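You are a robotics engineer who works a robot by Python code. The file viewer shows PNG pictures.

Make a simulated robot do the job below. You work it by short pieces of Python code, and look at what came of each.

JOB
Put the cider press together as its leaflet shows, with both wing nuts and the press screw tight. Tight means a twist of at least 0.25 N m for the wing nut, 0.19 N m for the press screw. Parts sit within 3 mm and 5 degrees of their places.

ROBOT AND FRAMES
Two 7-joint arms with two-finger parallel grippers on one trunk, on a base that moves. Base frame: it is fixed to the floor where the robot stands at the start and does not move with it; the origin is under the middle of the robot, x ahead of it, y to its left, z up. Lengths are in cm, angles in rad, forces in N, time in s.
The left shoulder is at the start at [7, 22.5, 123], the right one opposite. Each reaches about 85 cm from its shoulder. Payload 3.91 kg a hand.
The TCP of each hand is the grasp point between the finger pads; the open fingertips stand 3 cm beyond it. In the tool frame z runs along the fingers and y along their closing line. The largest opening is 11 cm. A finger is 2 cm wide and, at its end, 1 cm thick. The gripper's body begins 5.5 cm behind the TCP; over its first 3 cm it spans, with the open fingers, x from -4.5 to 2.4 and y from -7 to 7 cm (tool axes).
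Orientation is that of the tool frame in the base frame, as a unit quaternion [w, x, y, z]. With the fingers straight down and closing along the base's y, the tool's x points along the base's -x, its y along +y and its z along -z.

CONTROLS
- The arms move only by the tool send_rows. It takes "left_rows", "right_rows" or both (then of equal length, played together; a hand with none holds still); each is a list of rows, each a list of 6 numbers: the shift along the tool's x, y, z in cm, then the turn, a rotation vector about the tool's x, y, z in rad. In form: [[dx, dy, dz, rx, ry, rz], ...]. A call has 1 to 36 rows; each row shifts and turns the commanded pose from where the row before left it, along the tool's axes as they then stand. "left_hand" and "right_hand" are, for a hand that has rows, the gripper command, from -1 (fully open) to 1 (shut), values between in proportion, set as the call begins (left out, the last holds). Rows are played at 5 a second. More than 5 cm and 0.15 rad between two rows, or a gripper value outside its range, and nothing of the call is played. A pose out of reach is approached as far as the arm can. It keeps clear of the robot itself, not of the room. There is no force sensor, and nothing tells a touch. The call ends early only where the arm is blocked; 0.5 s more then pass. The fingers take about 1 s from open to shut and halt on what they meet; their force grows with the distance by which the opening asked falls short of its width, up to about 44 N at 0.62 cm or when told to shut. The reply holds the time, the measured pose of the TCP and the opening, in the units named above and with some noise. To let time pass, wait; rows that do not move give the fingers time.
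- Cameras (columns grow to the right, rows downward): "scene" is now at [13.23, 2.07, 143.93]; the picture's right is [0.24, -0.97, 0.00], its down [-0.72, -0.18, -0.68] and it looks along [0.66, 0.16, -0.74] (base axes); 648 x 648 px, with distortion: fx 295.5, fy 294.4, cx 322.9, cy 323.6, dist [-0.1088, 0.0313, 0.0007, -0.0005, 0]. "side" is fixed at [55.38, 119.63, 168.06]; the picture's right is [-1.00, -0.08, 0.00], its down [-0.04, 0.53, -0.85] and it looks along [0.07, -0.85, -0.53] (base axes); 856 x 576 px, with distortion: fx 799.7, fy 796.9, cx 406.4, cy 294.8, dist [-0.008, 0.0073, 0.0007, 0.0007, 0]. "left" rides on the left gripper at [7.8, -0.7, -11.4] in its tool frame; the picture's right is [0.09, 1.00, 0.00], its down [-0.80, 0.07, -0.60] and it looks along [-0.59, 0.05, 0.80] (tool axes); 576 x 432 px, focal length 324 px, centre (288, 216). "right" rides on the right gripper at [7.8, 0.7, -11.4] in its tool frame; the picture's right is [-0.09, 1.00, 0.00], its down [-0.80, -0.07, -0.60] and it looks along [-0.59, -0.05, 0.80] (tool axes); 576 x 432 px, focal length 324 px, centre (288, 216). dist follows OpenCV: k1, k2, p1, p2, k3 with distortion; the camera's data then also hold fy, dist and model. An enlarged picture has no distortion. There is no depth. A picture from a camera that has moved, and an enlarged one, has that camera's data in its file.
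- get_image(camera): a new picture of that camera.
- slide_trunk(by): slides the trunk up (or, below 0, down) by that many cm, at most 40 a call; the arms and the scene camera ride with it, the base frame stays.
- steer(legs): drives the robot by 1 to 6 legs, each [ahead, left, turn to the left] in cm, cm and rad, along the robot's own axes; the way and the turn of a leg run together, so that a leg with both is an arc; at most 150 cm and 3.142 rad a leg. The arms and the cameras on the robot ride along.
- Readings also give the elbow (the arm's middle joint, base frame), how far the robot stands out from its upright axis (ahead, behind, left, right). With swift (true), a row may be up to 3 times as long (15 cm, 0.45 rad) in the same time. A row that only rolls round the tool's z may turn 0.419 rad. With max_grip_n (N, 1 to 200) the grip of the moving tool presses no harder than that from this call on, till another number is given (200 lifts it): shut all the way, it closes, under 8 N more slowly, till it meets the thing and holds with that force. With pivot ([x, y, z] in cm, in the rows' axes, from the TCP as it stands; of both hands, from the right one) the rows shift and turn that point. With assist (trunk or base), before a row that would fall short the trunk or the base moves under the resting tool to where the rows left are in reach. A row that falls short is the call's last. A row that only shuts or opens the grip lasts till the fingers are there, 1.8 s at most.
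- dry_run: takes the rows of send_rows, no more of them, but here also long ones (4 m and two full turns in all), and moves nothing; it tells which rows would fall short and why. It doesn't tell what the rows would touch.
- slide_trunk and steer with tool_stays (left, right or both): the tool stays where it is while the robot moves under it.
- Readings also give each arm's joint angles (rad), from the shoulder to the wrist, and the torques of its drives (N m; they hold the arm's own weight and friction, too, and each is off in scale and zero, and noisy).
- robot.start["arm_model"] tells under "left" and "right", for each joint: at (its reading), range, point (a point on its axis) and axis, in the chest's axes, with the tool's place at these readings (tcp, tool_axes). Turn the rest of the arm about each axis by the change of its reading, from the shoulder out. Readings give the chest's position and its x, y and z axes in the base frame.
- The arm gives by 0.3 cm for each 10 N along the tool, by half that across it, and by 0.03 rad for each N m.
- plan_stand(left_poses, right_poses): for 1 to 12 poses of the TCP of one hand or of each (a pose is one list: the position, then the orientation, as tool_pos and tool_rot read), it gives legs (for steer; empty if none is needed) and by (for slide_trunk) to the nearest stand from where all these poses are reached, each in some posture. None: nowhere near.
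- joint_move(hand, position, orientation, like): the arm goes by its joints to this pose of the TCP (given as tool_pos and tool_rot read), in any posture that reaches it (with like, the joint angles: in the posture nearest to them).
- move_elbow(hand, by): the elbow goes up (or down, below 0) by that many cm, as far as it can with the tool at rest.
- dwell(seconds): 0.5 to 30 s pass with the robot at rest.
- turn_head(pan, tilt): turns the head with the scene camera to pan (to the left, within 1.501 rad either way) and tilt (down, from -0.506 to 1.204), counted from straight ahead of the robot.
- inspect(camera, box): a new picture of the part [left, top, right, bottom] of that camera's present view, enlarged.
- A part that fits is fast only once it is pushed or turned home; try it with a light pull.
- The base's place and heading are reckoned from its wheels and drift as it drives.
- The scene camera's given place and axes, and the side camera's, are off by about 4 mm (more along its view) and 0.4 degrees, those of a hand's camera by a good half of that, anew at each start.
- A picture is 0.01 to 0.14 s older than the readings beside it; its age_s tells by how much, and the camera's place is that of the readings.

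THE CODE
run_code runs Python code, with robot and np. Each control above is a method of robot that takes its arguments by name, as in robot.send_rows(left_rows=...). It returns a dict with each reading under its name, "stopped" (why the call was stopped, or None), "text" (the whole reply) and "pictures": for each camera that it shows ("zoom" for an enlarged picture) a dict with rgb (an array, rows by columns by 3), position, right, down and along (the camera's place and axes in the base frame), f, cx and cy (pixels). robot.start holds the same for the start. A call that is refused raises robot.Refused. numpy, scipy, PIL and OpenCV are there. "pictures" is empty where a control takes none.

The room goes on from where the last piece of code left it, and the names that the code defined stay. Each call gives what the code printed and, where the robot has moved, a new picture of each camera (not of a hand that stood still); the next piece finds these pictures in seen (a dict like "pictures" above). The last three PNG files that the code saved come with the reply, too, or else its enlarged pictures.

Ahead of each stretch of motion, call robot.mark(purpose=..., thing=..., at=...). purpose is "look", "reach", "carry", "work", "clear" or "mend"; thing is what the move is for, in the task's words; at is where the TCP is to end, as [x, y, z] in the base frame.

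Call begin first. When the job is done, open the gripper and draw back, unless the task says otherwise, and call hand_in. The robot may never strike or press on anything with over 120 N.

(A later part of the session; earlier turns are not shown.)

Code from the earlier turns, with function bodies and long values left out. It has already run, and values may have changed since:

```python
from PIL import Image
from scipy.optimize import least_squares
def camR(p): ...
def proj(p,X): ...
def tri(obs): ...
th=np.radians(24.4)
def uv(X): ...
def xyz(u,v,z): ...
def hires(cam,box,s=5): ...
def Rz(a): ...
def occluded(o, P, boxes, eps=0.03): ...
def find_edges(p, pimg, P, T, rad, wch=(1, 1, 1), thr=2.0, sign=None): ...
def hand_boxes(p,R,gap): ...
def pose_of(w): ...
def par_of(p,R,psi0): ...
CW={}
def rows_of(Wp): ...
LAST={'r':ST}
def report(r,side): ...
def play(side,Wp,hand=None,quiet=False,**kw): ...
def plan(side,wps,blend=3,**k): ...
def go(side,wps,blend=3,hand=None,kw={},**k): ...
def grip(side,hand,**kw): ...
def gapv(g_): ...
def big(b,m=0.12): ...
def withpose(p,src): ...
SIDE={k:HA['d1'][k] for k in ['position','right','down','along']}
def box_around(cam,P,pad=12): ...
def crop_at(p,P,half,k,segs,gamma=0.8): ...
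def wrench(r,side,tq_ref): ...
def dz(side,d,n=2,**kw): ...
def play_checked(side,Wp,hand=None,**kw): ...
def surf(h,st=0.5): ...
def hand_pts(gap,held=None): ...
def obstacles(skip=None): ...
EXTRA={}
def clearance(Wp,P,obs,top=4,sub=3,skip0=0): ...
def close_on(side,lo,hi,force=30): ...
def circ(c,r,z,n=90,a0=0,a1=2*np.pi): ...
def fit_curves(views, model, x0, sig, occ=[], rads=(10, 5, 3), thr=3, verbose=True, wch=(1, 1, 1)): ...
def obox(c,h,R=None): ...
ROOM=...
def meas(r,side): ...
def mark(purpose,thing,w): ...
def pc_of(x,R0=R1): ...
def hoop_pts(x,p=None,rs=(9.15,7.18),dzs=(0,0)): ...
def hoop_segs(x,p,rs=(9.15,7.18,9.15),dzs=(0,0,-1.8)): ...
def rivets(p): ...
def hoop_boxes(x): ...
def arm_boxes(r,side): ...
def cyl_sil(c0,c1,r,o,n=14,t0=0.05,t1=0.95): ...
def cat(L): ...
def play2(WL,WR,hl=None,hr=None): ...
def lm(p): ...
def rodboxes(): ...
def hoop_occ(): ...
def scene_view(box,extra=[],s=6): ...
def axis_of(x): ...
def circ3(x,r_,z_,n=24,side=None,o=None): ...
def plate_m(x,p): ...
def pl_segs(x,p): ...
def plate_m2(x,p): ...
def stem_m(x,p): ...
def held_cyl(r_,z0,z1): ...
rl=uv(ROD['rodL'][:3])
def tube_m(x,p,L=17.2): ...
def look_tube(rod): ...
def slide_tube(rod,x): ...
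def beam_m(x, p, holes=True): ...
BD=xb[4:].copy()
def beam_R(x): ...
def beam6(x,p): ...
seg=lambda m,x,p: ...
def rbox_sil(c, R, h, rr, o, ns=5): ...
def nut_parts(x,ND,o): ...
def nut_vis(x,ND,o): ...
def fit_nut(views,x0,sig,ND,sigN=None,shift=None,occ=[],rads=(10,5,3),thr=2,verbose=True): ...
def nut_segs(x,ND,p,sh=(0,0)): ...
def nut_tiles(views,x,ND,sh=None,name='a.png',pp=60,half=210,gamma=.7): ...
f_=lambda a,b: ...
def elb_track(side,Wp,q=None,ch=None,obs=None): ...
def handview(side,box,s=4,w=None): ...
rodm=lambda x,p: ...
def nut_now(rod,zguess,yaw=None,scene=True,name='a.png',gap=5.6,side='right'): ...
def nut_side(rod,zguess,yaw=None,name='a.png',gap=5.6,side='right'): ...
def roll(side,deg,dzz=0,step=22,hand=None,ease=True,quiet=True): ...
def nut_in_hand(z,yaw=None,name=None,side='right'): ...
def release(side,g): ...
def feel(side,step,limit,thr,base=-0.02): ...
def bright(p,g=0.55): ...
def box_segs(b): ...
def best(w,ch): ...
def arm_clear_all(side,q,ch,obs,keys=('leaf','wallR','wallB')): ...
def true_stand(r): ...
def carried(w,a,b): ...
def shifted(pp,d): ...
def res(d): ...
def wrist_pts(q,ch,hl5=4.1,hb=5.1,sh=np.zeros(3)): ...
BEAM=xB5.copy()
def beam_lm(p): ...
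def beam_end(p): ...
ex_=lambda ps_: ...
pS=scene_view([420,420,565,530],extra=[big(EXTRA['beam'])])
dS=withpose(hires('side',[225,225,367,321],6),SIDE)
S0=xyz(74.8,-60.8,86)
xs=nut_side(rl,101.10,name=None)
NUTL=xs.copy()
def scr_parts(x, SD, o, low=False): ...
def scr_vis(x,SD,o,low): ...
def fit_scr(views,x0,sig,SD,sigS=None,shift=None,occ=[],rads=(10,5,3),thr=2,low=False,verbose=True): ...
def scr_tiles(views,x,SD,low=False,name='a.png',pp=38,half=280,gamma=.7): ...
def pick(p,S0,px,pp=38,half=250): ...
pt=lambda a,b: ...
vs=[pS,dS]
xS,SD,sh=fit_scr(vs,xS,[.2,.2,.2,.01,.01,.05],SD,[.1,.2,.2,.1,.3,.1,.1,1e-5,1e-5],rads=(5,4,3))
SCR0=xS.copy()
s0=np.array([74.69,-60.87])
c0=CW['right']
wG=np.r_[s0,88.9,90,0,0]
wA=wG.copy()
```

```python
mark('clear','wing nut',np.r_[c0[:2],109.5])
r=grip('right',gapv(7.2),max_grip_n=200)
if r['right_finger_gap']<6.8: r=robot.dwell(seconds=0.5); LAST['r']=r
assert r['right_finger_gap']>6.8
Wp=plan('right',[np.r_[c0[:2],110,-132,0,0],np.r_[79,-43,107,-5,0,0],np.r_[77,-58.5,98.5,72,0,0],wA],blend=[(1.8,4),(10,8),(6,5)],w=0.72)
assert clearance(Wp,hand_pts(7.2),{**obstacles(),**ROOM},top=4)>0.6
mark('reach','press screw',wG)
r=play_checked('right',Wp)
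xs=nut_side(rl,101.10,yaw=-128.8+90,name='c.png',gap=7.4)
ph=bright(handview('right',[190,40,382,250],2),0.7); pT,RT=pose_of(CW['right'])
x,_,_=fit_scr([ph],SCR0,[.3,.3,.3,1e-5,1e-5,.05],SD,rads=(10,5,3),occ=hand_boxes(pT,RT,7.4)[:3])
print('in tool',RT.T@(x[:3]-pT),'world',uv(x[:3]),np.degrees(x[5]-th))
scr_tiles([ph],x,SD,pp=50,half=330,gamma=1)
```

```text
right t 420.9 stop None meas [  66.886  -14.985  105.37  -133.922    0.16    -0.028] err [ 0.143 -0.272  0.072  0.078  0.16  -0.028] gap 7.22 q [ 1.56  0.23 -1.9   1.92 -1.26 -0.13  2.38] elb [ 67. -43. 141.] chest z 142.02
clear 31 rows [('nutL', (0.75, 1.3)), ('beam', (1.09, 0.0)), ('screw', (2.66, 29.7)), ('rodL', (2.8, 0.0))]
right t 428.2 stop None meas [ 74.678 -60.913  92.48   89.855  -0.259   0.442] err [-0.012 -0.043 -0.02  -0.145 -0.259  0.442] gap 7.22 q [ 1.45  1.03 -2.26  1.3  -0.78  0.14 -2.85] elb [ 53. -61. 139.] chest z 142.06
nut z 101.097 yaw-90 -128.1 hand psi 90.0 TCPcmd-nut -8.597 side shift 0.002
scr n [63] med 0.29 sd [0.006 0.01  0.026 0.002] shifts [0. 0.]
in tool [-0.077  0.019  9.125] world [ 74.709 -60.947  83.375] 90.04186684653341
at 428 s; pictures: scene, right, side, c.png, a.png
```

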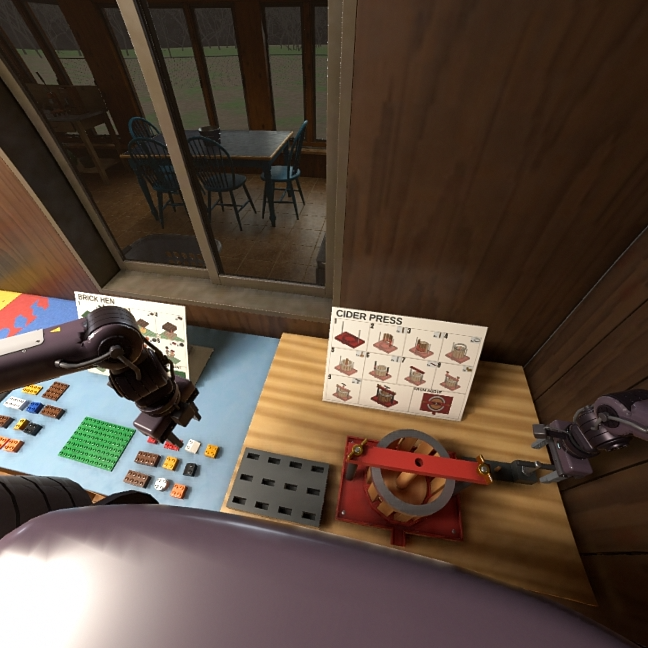

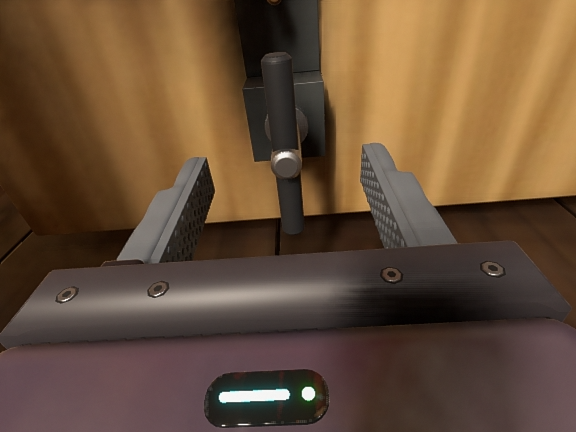

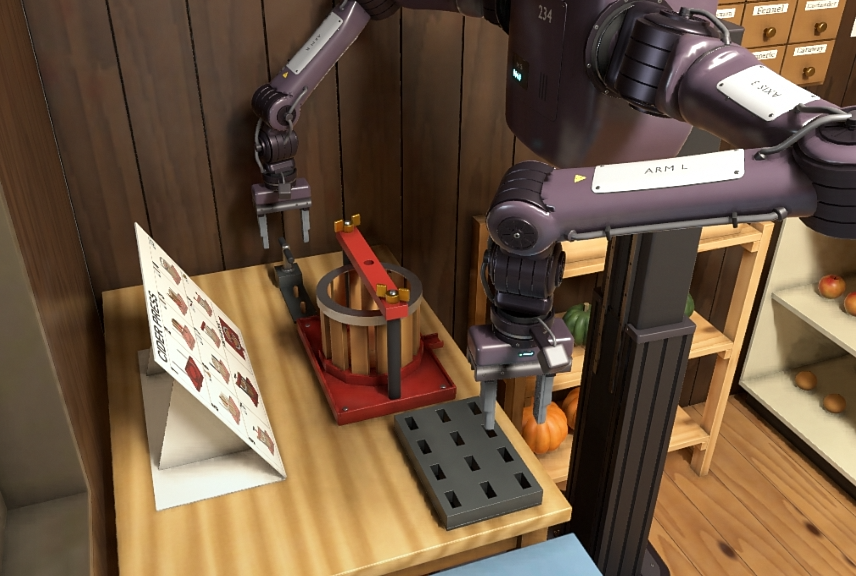

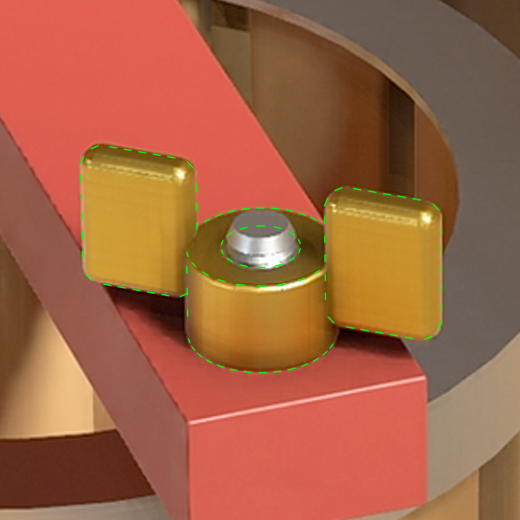

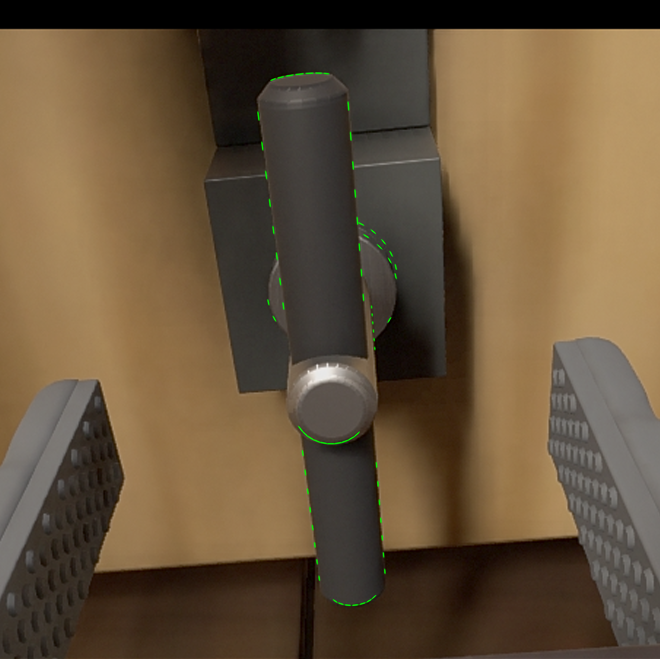

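```python
wG[1]-=0.09; wG[0]+=0.02; wG[2]=88.95
mark('reach','press screw',wG)
r=go('right',[wG],hand=gapv(3.6),v=6)
r=close_on('right',1.2,1.9,200); report(r,'right')
ph=bright(handview('right',[190,20,382,250],2),0.7); pT,RT=pose_of(CW['right'])
x,_,_=fit_scr([ph],x,[.3,.3,.3,1e-5,1e-5,.05],SD,rads=(10,5,3),occ=hand_boxes(pT,RT,1.7)[:3])
print('in tool',RT.T@(x[:3]-pT),'world',uv(x[:3]),np.degrees(x[5]-th))
scr_tiles([ph],x,SD,pp=45,half=330,gamma=1)
```

```text
right t 429.8 stop None meas [ 74.651 -61.097  88.99   89.855  -0.1     0.476] err [-0.059 -0.137  0.04  -0.145 -0.1    0.476] gap 3.63 q [ 1.34  0.96 -2.26  1.19 -0.7   0.17 -2.84] elb [ 54. -60. 137.] chest z 142.06
grip: gap 1.53 after 0.7 s
right t 430.5 stop None meas [ 74.694 -60.974  88.98   89.697  -0.063  -0.096] err [-0.016 -0.014  0.03  -0.303 -0.063 -0.096] gap 1.53 q [ 1.35  0.96 -2.26  1.2  -0.7   0.15 -2.83] elb [ 54. -60. 137.] chest z 142.06
scr n [36] med 0.24 sd [0.009 0.011 0.03  0.003] shifts [0. 0.]
in tool [-0.014 -0.016  5.601] world [ 74.694 -60.974  83.349] 90.02411061980814
at 431 s; pictures: scene, right, side, a.png
```

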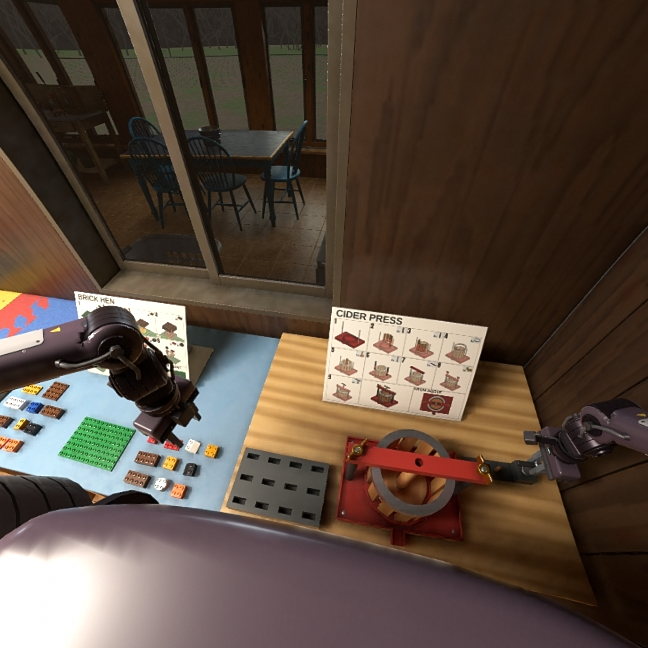

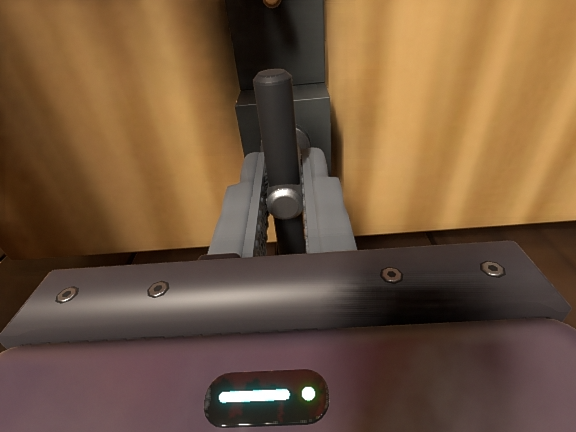

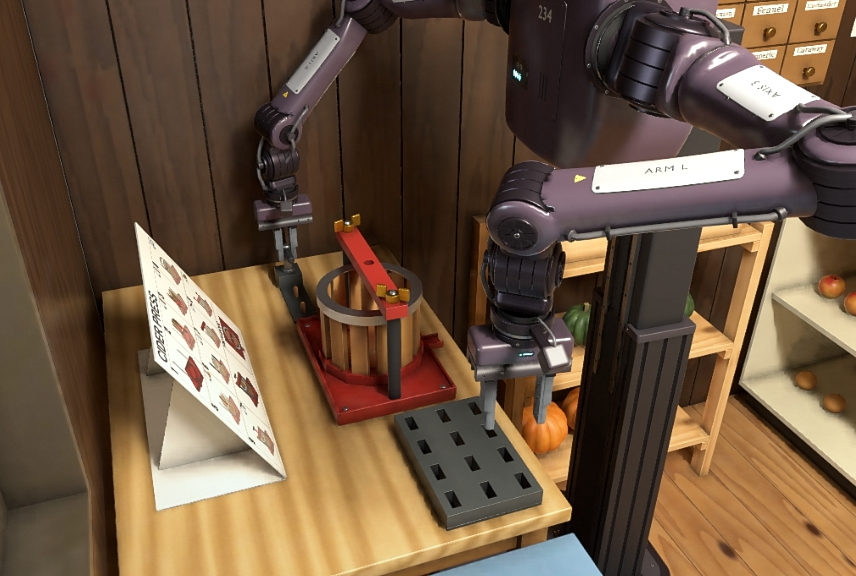

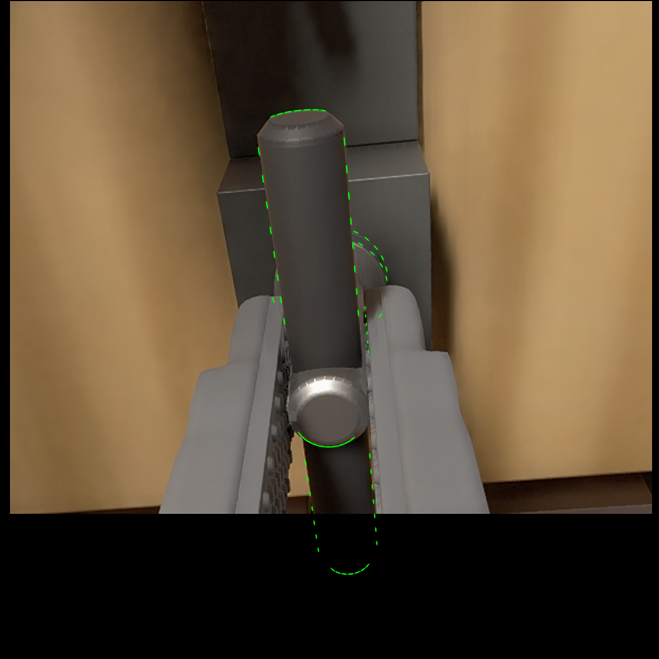

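```python
heldS=np.r_[held_cyl(.82,0,9.0),held_cyl(1.45,5.2,5.7),surf(np.array([4.95,.7,.7]),.5)+[0,0,1.05]]
ob={k:v for k,v in {**obstacles(),**ROOM}.items() if k not in('screw',)}
c0=CW['right']; hole=uv(BEAM[:3])
wH=np.r_[hole[0]+.03,hole[1]-.08,110.9,108,0,0]
Wa=plan('right',[np.r_[c0[:2],99,90,0,0],np.r_[77,-46,110.5,97,0,0],np.r_[wH[0]+1,wH[1]-1.2,112.3,106,0,0],wH],blend=[(5,6),(7,7),(4,1.5)],v=13,acc=0.9)
clearance(Wa[5:],hand_pts(1.6,heldS),ob,top=5); E=elb_track('right',Wa); print(len(Wa),E[:,7].round(1),E[:,-1].max(),E[:,12].min()); print(Wa[:8,:3].round(2))
mark('carry','press screw',np.r_[wH[:2],107.5])
r=play_checked('right',Wa)
pT,RT=pose_of(CW['right'])
ps=withpose(hires('side',box_around('side',[xyz(*hole[:2],105.5)],40),6),SIDE)
pc=scene_view([335,395,500,545],extra=[big(EXTRA['beam'])])
x0=np.r_[pT+RT@[0,0,5.8],0,0,th+np.radians(CW['right'][3])]
scr_tiles([ps,pc],x0,SD,low=True,pp=45,half=330)
```

```text
clear 19 rows [('beam', (0.68, 19.0)), ('nutR', (2.66, 12.3)), ('block', (3.05, 0.0)), ('stem', (3.5, 19.0)), ('rodR', (4.84, 12.3))]
25 [ 6.6  6.5  6.2  5.7  5.1  4.5  4.   3.8  3.8  3.9  4.1  4.5  4.8  5.2  5.6  6.1  6.6  7.1  7.9  8.9 10.  11.1 11.9 12.3 12.5] 5.5054913641904155e-05 -1.2728160591036008
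[[ 74.71 -60.96  88.95]
 [ 74.71 -60.96  89.22]
 [ 74.71 -60.96  90.05]
 [ 74.71 -60.96  91.42]
 [ 74.71 -60.96  93.33]
 [ 74.73 -60.81  95.75]
 [ 74.85 -60.04  98.15]
 [ 75.06 -58.69 100.28]]
right t 436.5 stop None meas [ 66.59  -27.833 110.96  107.614  -0.058   0.152] err [-0.069 -0.254  0.06  -0.386 -0.058  0.152] gap 1.52 q [ 1.77  0.69 -1.98  2.22 -1.25 -0.04 -2.02] elb [ 61. -54. 147.] chest z 142.39
locate n 299 med 0.2 d [-0.111  0.168  0.015] [-0.005  0.002  0.005] sd [0.037 0.039 0.03 ]
at 437 s; pictures: scene, right, side, a.png
```

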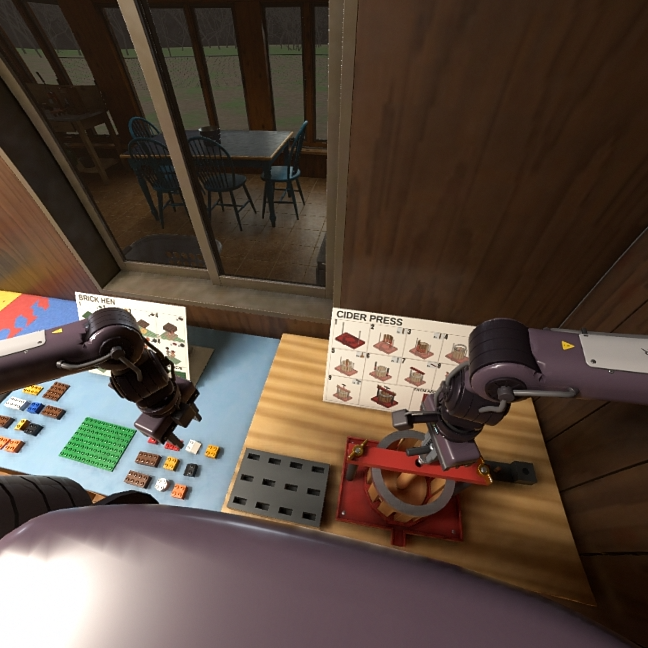

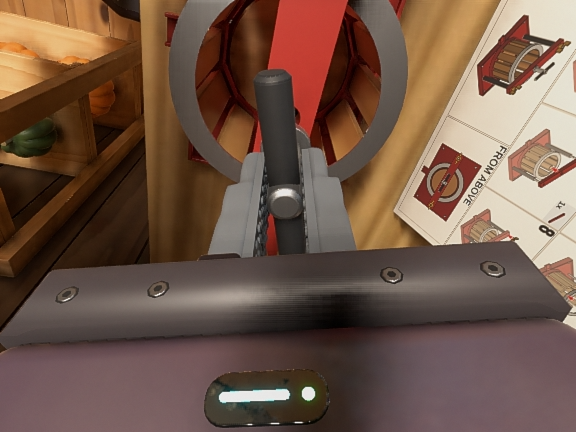

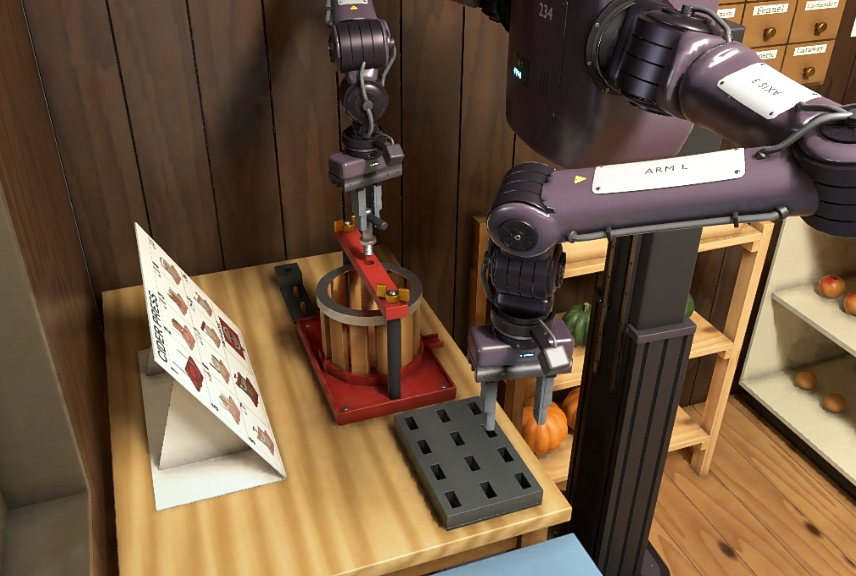

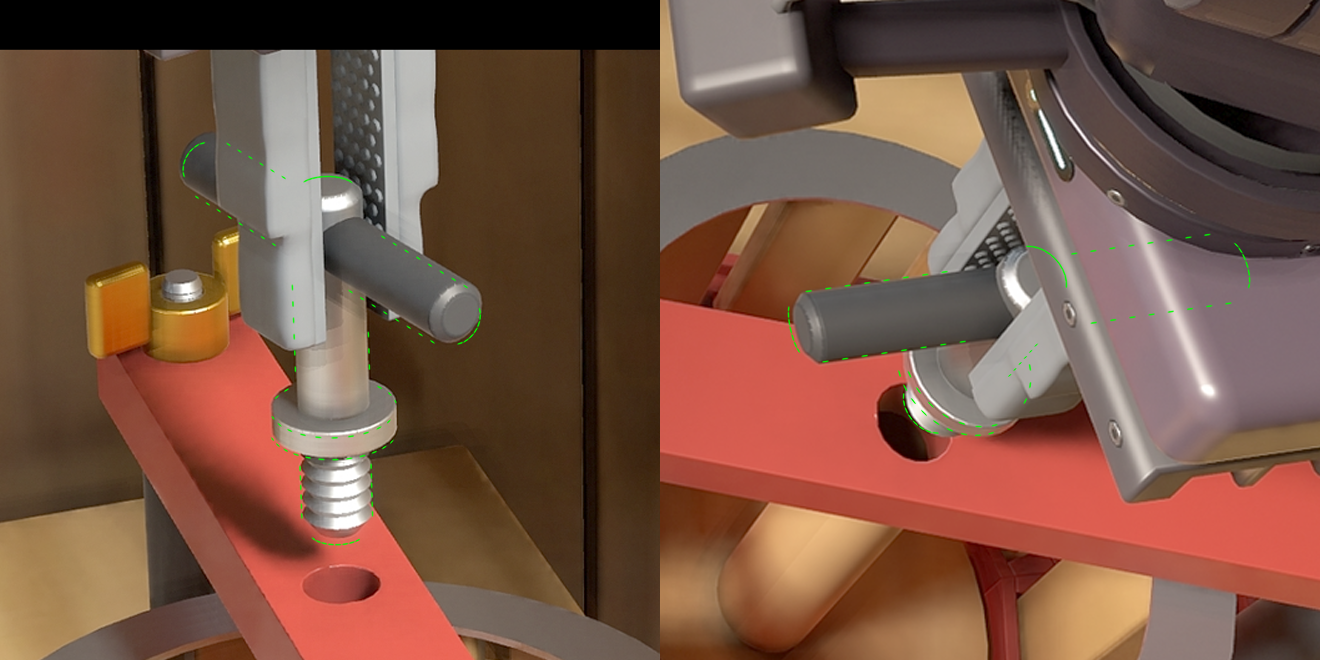

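```python
r=LAST['r']; occ=hand_boxes(pT,RT,1.75)[:3]
SD2=SD.copy(); SD2[7:]=[.8,2.45]
xs,SD2,_=fit_scr([ps,pc],x0,[.3,.3,.3,.02,.02,.05],SD2,[1e-5,.05,.05,1e-5,.1,1e-5,.03,.03,.2],occ=occ,rads=(6,4,3),low=True)
print(SD2); Rs=beam_R(xs); tip=xs[:3]-Rs[:,2]*SD2[8]
print('collar vs hole',uv(xs[:3]-BEAM[:3]),'tip',uv(tip-BEAM[:3]),'lean',np.degrees(uv(np.r_[xs[3:5],0])),'yaw',np.degrees(xs[5]-th),'in tool',RT.T@(xs[:3]-pT))
scr_tiles([ps,pc],xs,SD2,low=True,pp=60,half=380)
holem=lambda x,p:circ(x,BD[4],x[2],30)
xh_=fit_curves([ps,pc],holem,BEAM[:3],[.2,.2,.2],occ=[(xs[:3]+Rs[:,2]*1.5,Rs,np.array([1.1,1.1,4.1])),(xs[:3]+Rs[:,2]*.25,Rs,np.array([1.5,1.5,.4]))],rads=(4,3)); print('hole',uv(xh_-BEAM[:3]))
```

```text
scr n [72, 39] med 0.34 sd [0.007 0.024 0.017 0.006 0.002 0.005] shifts [0. 0. 0. 0.]
[0.825 5.941 4.723 0.692 5.007 1.44  0.565 0.786 2.501]
collar vs hole [ 0.001 -0.167  3.992] tip [-0.009 -0.138  1.492] lean [0.678 0.237 0.   ] yaw 108.02001325796755 in tool [-0.074 -0.055  5.777]
curves n [28, 9] med 0.2 sd [0.01  0.018 0.014]
hole [ 0.006  0.004 -0.003]
at 437 s; pictures: a.png
```

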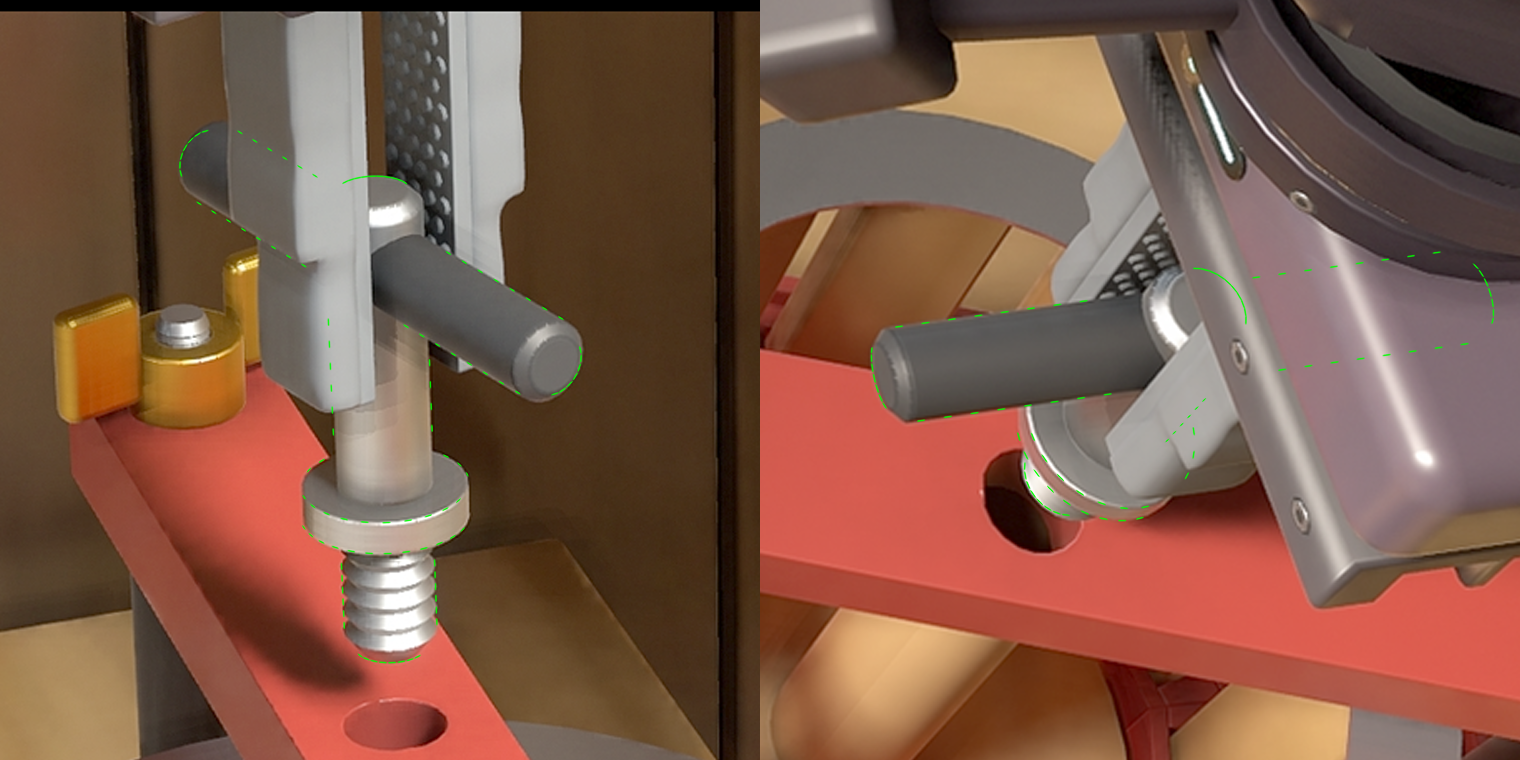

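```python
SD=SD2.copy(); tq1=np.array(LAST['r']['right_joint torques'])
def scr_side(zguess,yaw=None,name='a.png',gap=1.75):
    pT,RT=pose_of(CW['right']); V=[withpose(hires('side',box_around('side',[xyz(*hole[:2],zguess+2.5)],40),6),SIDE)]
    x0=np.r_[BEAM[:2],zguess,0,0,th+np.radians(CW['right'][3] if yaw is None else yaw)]
    x,_,sh=fit_scr(V,x0,[1e-5,1e-5,.5,1e-5,1e-5,.1],SD,rads=(9,5,3),occ=hand_boxes(pT,RT,gap)[:3],shift=[0.01],verbose=False)
    print('collar above beam %.3f'%(x[2]-sh[0,1]/.87-BEAM[2]),'yaw',round(np.degrees(x[5]-th),1),'hand psi',round(CW['right'][3],1),'TCPcmd-collar %.3f'%(CW['right'][2]-x[2]),'side shift %.3f'%sh[0,0])
    if name: scr_tiles(V,x,SD,name=name,pp=55,half=300)
    return x
c0=CW['right'].copy()
w1=c0.copy(); w1[:2]+=[0.005,0.15]; w1[2]-=1.0; w1[3]=132
w2=w1.copy(); w2[2]=c0[2]-1.49-0.7; w2[3]=140
mark('carry','press screw',w2)
Wp=np.array([c0+(w1-c0)*t for t in (0,.15,.42,.72,1)]+[w1+(w2-w1)*t for t in (.3,.58,.83,1)])
r=play('right',Wp); f=wrench(r,'right',tq1); print(f.round(2))
xs=scr_side(CW['right'][2]-5.75)
for i in range(4):
    if CW['right'][2]-xs[2]<5.62 or f[2]<-6: break
    r=dz('right',-0.3,2,quiet=True); f=wrench(r,'right',tq1); print(f.round(2))
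    xs=scr_side(CW['right'][2]-5.68)
```

```text
right t 438.5 stop None meas [ 66.593 -27.605 109.11  139.703  -0.13   -0.097] err [-0.071 -0.176  0.4   -0.297 -0.13  -0.097] gap 1.52 q [ 1.79  0.65 -2.06  2.19 -1.18 -0.06 -2.58] elb [ 61. -54. 147.] chest z 142.05
[ 3.41  3.18 -9.28 -0.03  0.37  0.24]
collar above beam 2.111 yaw 141.5 hand psi 140.0 TCPcmd-collar 5.469 side shift -0.008
at 438 s; pictures: scene, right, side, a.png
```

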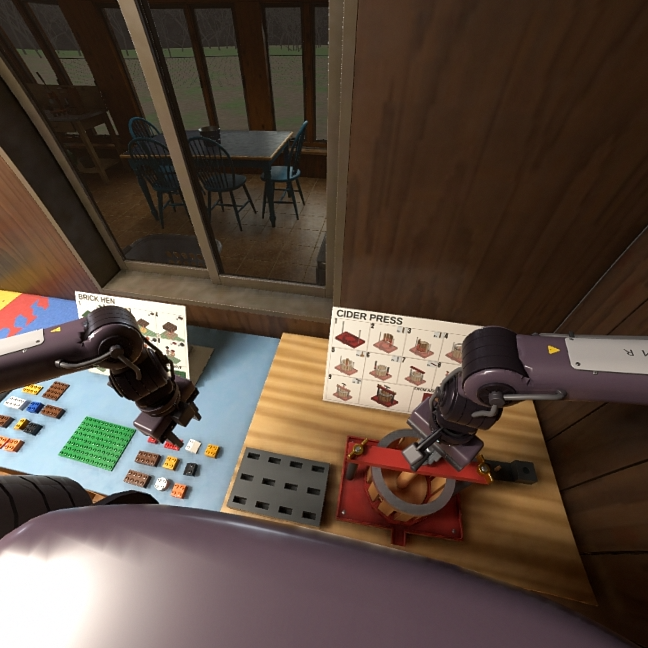

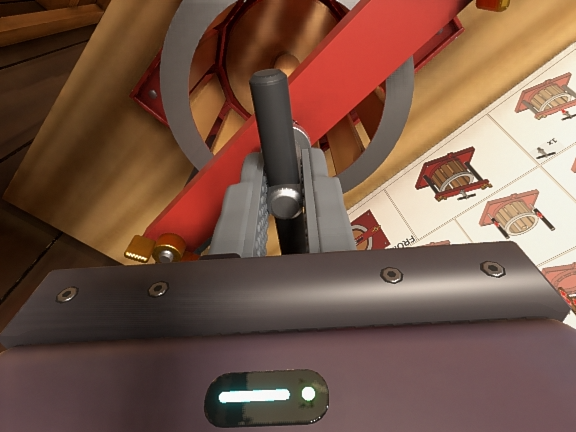

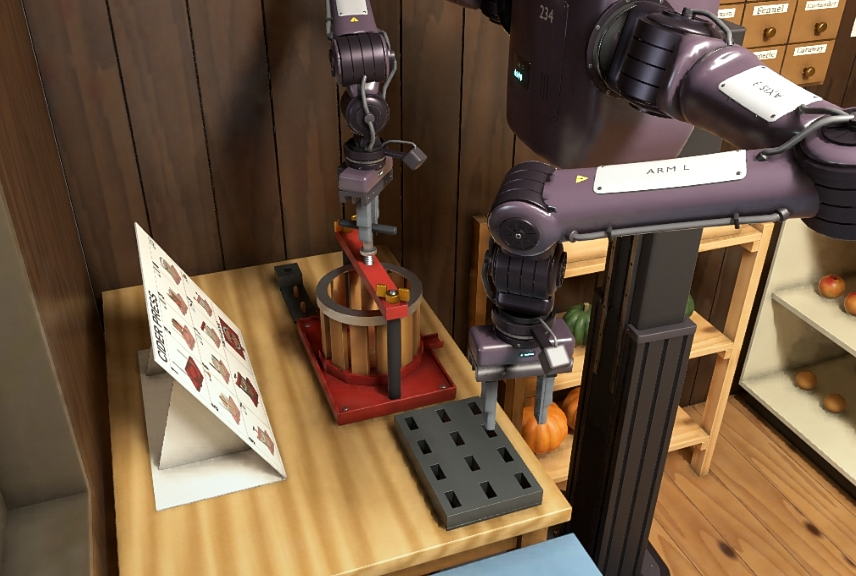

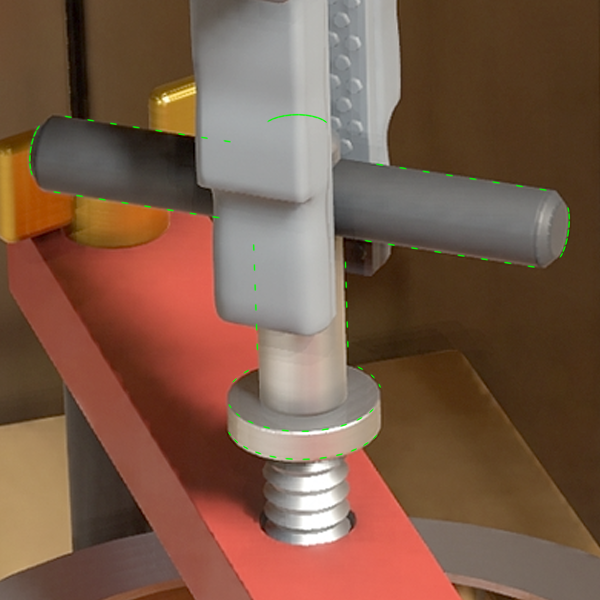

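```python
print(tq1,LAST['r']['right_joint torques'])
mark('work','press screw',CW['right'])
r=roll('right',-45,step=15,ease=False)
assert abs(r['right_joint torques'][6])<0.2
r=roll('right',-45,step=15,ease=False)
xs=scr_side(BEAM[2]+2.02)
```

```text
[12.61 -0.19  6.58  0.84 -0.05  0.09 -0.02] [10.91, -1.09, 5.64, 0.04, 0.82, -0.09, -0.26]
t 439.6 psi 95.0 err [ 0.01 -0.23  0.32  0.1 ] j7 -1.812 tq7 0.02 gap 1.5 F [ 1.08  3.67 -5.74 -0.22  0.12 -0.04]
t 440.6 psi 50.0 err [ 0.1  -0.2   0.22  0.02] j7 -1.040 tq7 0.02 gap 1.5 F [-1.67  0.47 -3.74  0.43 -0.02 -0.04]
collar above beam 1.990 yaw 52.1 hand psi 50.0 TCPcmd-collar 5.589 side shift -0.004
at 441 s; pictures: scene, right, side, a.png
```

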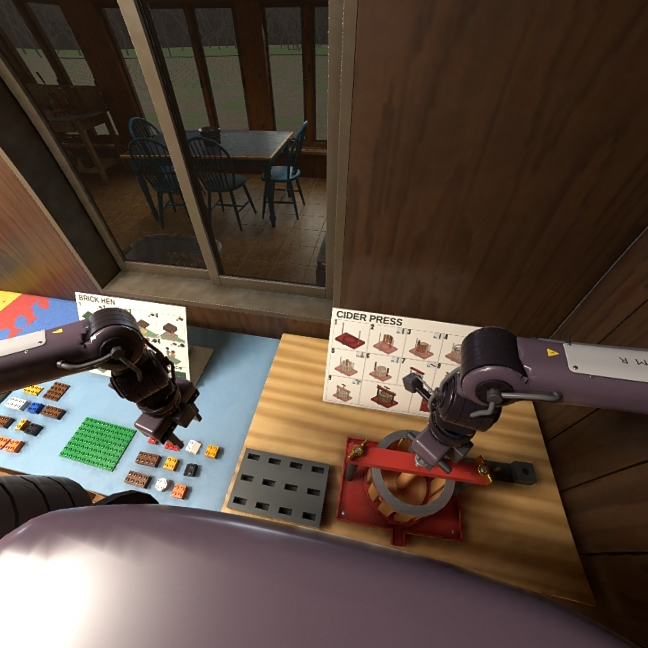

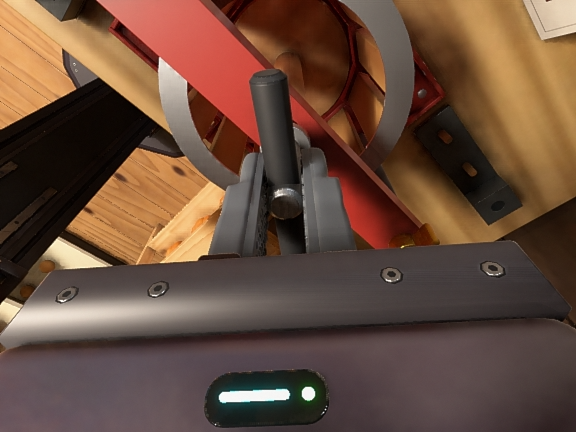

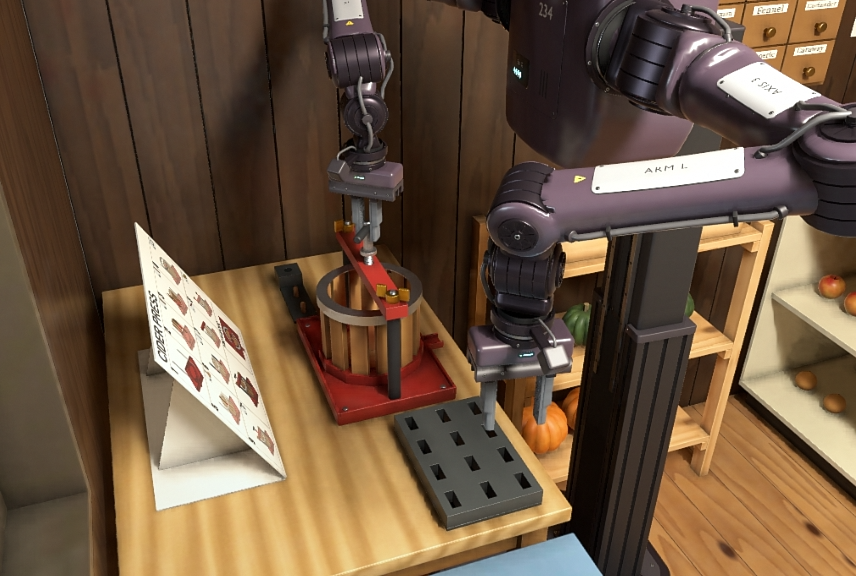

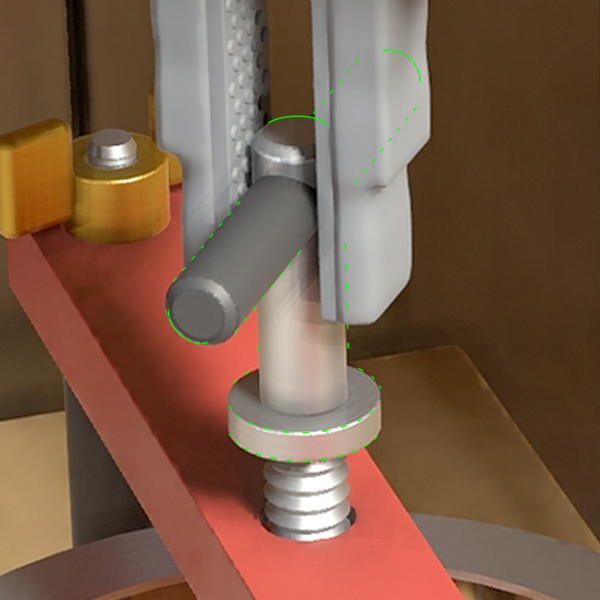

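```python
def helix(deg,dzz,step=23):
    w=CW['right'].copy(); k=int(np.ceil(abs(deg)/step-1)); d=np.r_[.5,np.ones(k),.5]; s=np.r_[0,np.cumsum(d)]/d.sum()
    Wp=np.tile(w,(len(s),1)); Wp[:,3]+=deg*s
    try:
        W2=Wp.copy(); W2[:,2]+=dzz*s; r=play('right',W2,quiet=True); how='helix'
    except robot.Refused as e:
        Wp[:,2]+=dzz; r=play('right',np.r_[[w],Wp],quiet=True); how='feed first'
    m=par_of(*meas(r,'right'),CW['right'][3])
    print(how,'t',r['t'],'psi',round(CW['right'][3],1),'err',(m-CW['right'])[:4].round(2),'j7 %.3f'%r['right_joint angles'][6],'tq7',r['right_joint torques'][6],'gap',r['right_finger_gap'],'F',wrench(r,'right',tq1).round(2))
    return r
def scr_in_hand(zc,yaw,name=None):
    ph=bright(handview('right',[150,40,426,250],2),0.7); pT,RT=pose_of(CW['right'])
    x,_,_=fit_scr([ph],np.r_[pT[:2],zc,0,0,th+np.radians(yaw)],[.3,.3,.3,1e-5,1e-5,.08],SD,rads=(10,5,3),occ=hand_boxes(pT,RT,LAST['r']['right_finger_gap']+.2)[:3],verbose=False)
    print('  screw in tool',RT.T@(x[:3]-pT),'uv off',uv(x[:3]-pT)[:2],'yaw',round(np.degrees(x[5]-th),1))
    if name: scr_tiles([ph],x,SD,name=name,pp=40,half=300,gamma=1)
    return x
mark('work','press screw',CW['right'])
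r=helix(-200,-0.08)
xs=scr_side(BEAM[2]+1.77,yaw=-148)
assert abs(xs[2]-BEAM[2]-1.77)<0.08
yawS=np.degrees(xs[5]-th)
release('right',11)
scr_in_hand(xs[2]+.1,yawS,'b.png')
```

```text
helix t 443.0 psi -150.0 err [-0.06 -0.44  0.08  0.03] j7 2.457 tq7 0.04 gap 1.5 F [ 1.43  2.74 -1.78  0.37  0.   -0.06]
collar above beam 1.782 yaw -147.9 hand psi -150.0 TCPcmd-collar 5.718 side shift -0.008
  screw in tool [-0.166 -0.149  6.013] uv off [ 0.218 -0.046] yaw -148.4
at 444 s; pictures: scene, right, side, a.png, b.png
```

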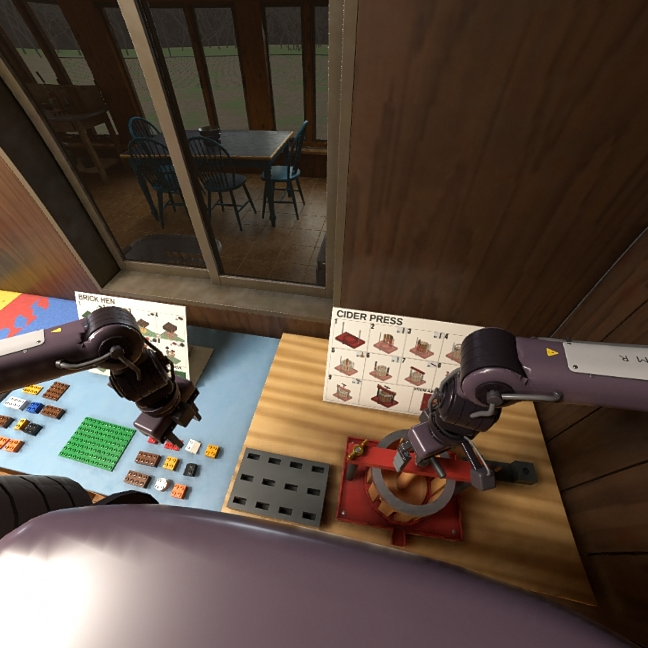

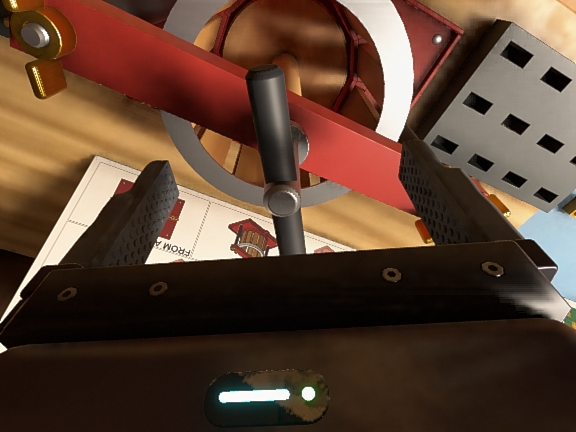

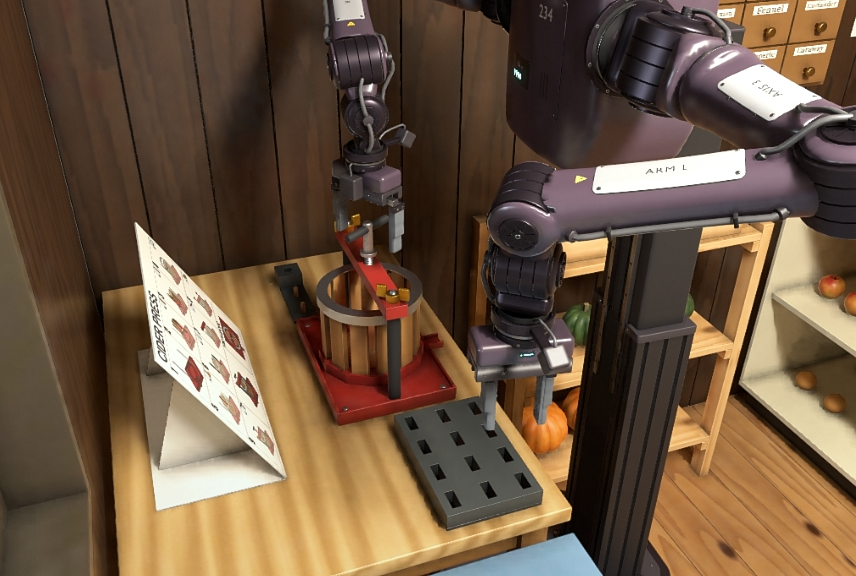

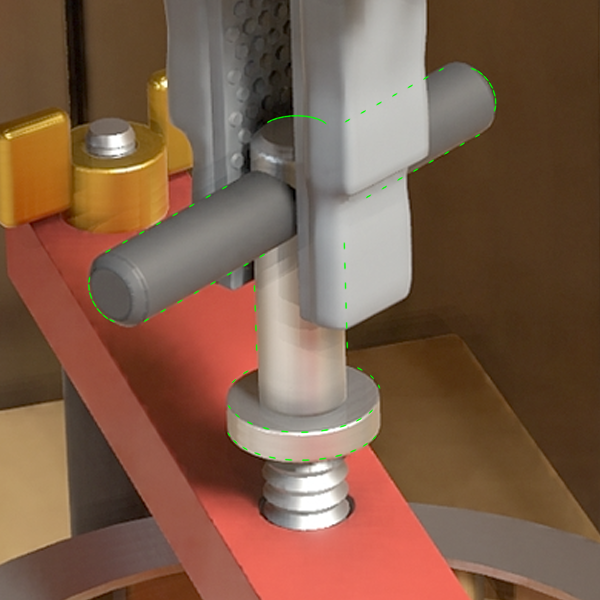

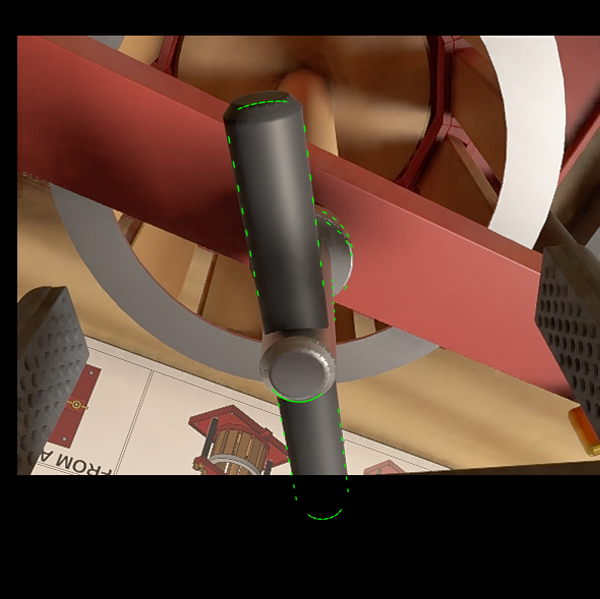

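```python
def scr_in_hand(ztool,yaw,name=None,xy=(0.03,0)):
    ph=bright(handview('right',[142,35,430,251],2),0.7); pT,RT=pose_of(CW['right'])
    x0=np.r_[pT+RT@[xy[0],xy[1],ztool],0,0,th+np.radians(yaw)]; occ=hand_boxes(pT,RT,LAST['r']['right_finger_gap']+.2)[:3]
    x,_,_=fit_scr([ph],x0,[.2,.2,.05,1e-5,1e-5,.08],SD,rads=(8,4,3),occ=occ,verbose=False)
    l=RT.T@(x[:3]-pT); print('  screw in tool',l,'uv off',uv(RT@(l*[1,1,0]-[0.0,0,0]))[:2],'yaw',round(np.degrees(x[5]-th),1))
    if name: scr_tiles([ph],x,SD,name=name,pp=45,half=330,gamma=1)
    return x,uv(RT@(l*[1,1,0]))[:2]
x,off=scr_in_hand(5.62,yawS,'b.png',xy=(.1,-.1))
x,off=scr_in_hand(5.75,yawS,'a.png',xy=(.05,-.1))
print(report(LAST['r'],'right'))
```

```text
screw in tool [ 0.072 -0.129  5.678] uv off [ 0.002 -0.147] yaw -148.2
  screw in tool [ 0.058 -0.131  5.729] uv off [ 0.015 -0.142] yaw -148.2
right t 444.1 stop None meas [  66.595  -27.551  108.79  -150.227    0.05     0.154] err [-0.069 -0.122  0.16  -0.227  0.05   0.154] gap 10.99 q [ 1.7   0.68 -1.98  2.18 -1.24 -0.1   2.46] elb [ 61. -54. 145.] chest z 142.2
[  66.595  -27.551  108.79  -150.227    0.05     0.154]
at 444 s; pictures: b.png, a.png
```

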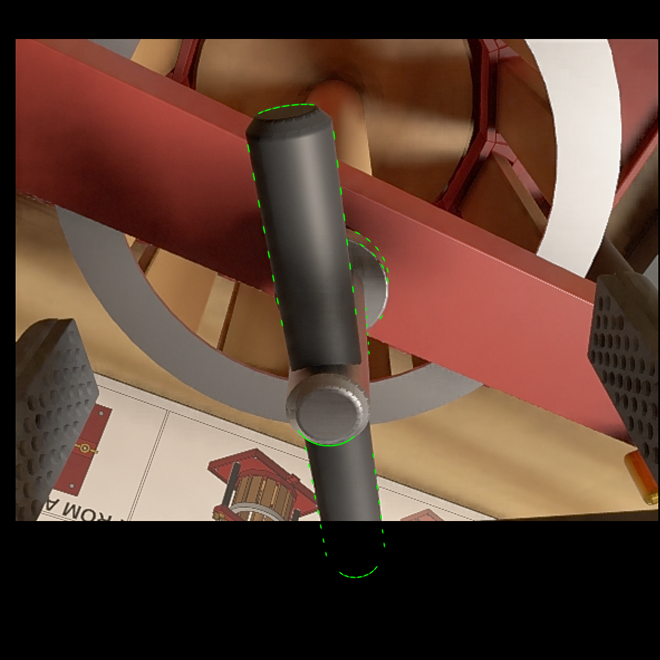

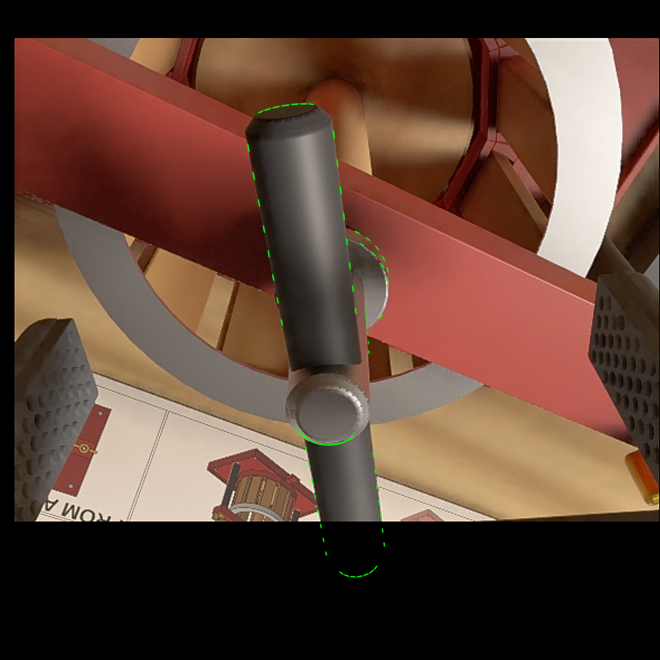

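```python
def swing(deg,shift=(0,0,0),step=23):
    w=CW['right'].copy(); k=int(np.ceil(abs(deg)/step-1)); d=np.r_[.5,np.ones(k),.5]; s=np.r_[0,np.cumsum(d)]/d.sum()
    Wp=np.tile(w,(len(s),1)); Wp[:,3]+=deg*s; Wp[:,:3]+=np.outer(np.minimum(1,np.arange(len(s))/2),shift)
    try: r=play('right',Wp,quiet=True)
    except robot.Refused:
        Wp[:,:3]=Wp[-1,:3]; r=play('right',np.r_[[w],Wp],quiet=True)
    print('swing t',r['t'],'psi',round(CW['right'][3],1),'err',(par_of(*meas(r,'right'),CW['right'][3])-CW['right'])[:4].round(2),'j7 %.2f'%r['right_joint angles'][6],'tq7',r['right_joint torques'][6])
    return r
mark('work','press screw',CW['right'])
r=swing(271.8,(0.02,-0.11,0))
x,off=scr_in_hand(5.68,31.8,'b.png')
xs=scr_side(xs[2],yaw=31.8,gap=11.2)
```

```text
swing t 447.2 psi 121.8 err [-0.   -0.06  0.04  0.26] j7 -2.23 tq7 -0.02
  screw in tool [-0.019 -0.042  5.717] uv off [-0.025 -0.038] yaw 31.5
collar above beam 1.777 yaw 32.0 hand psi 121.8 TCPcmd-collar 5.722 side shift -0.019
at 447 s; pictures: scene, right, side, b.png, a.png
```

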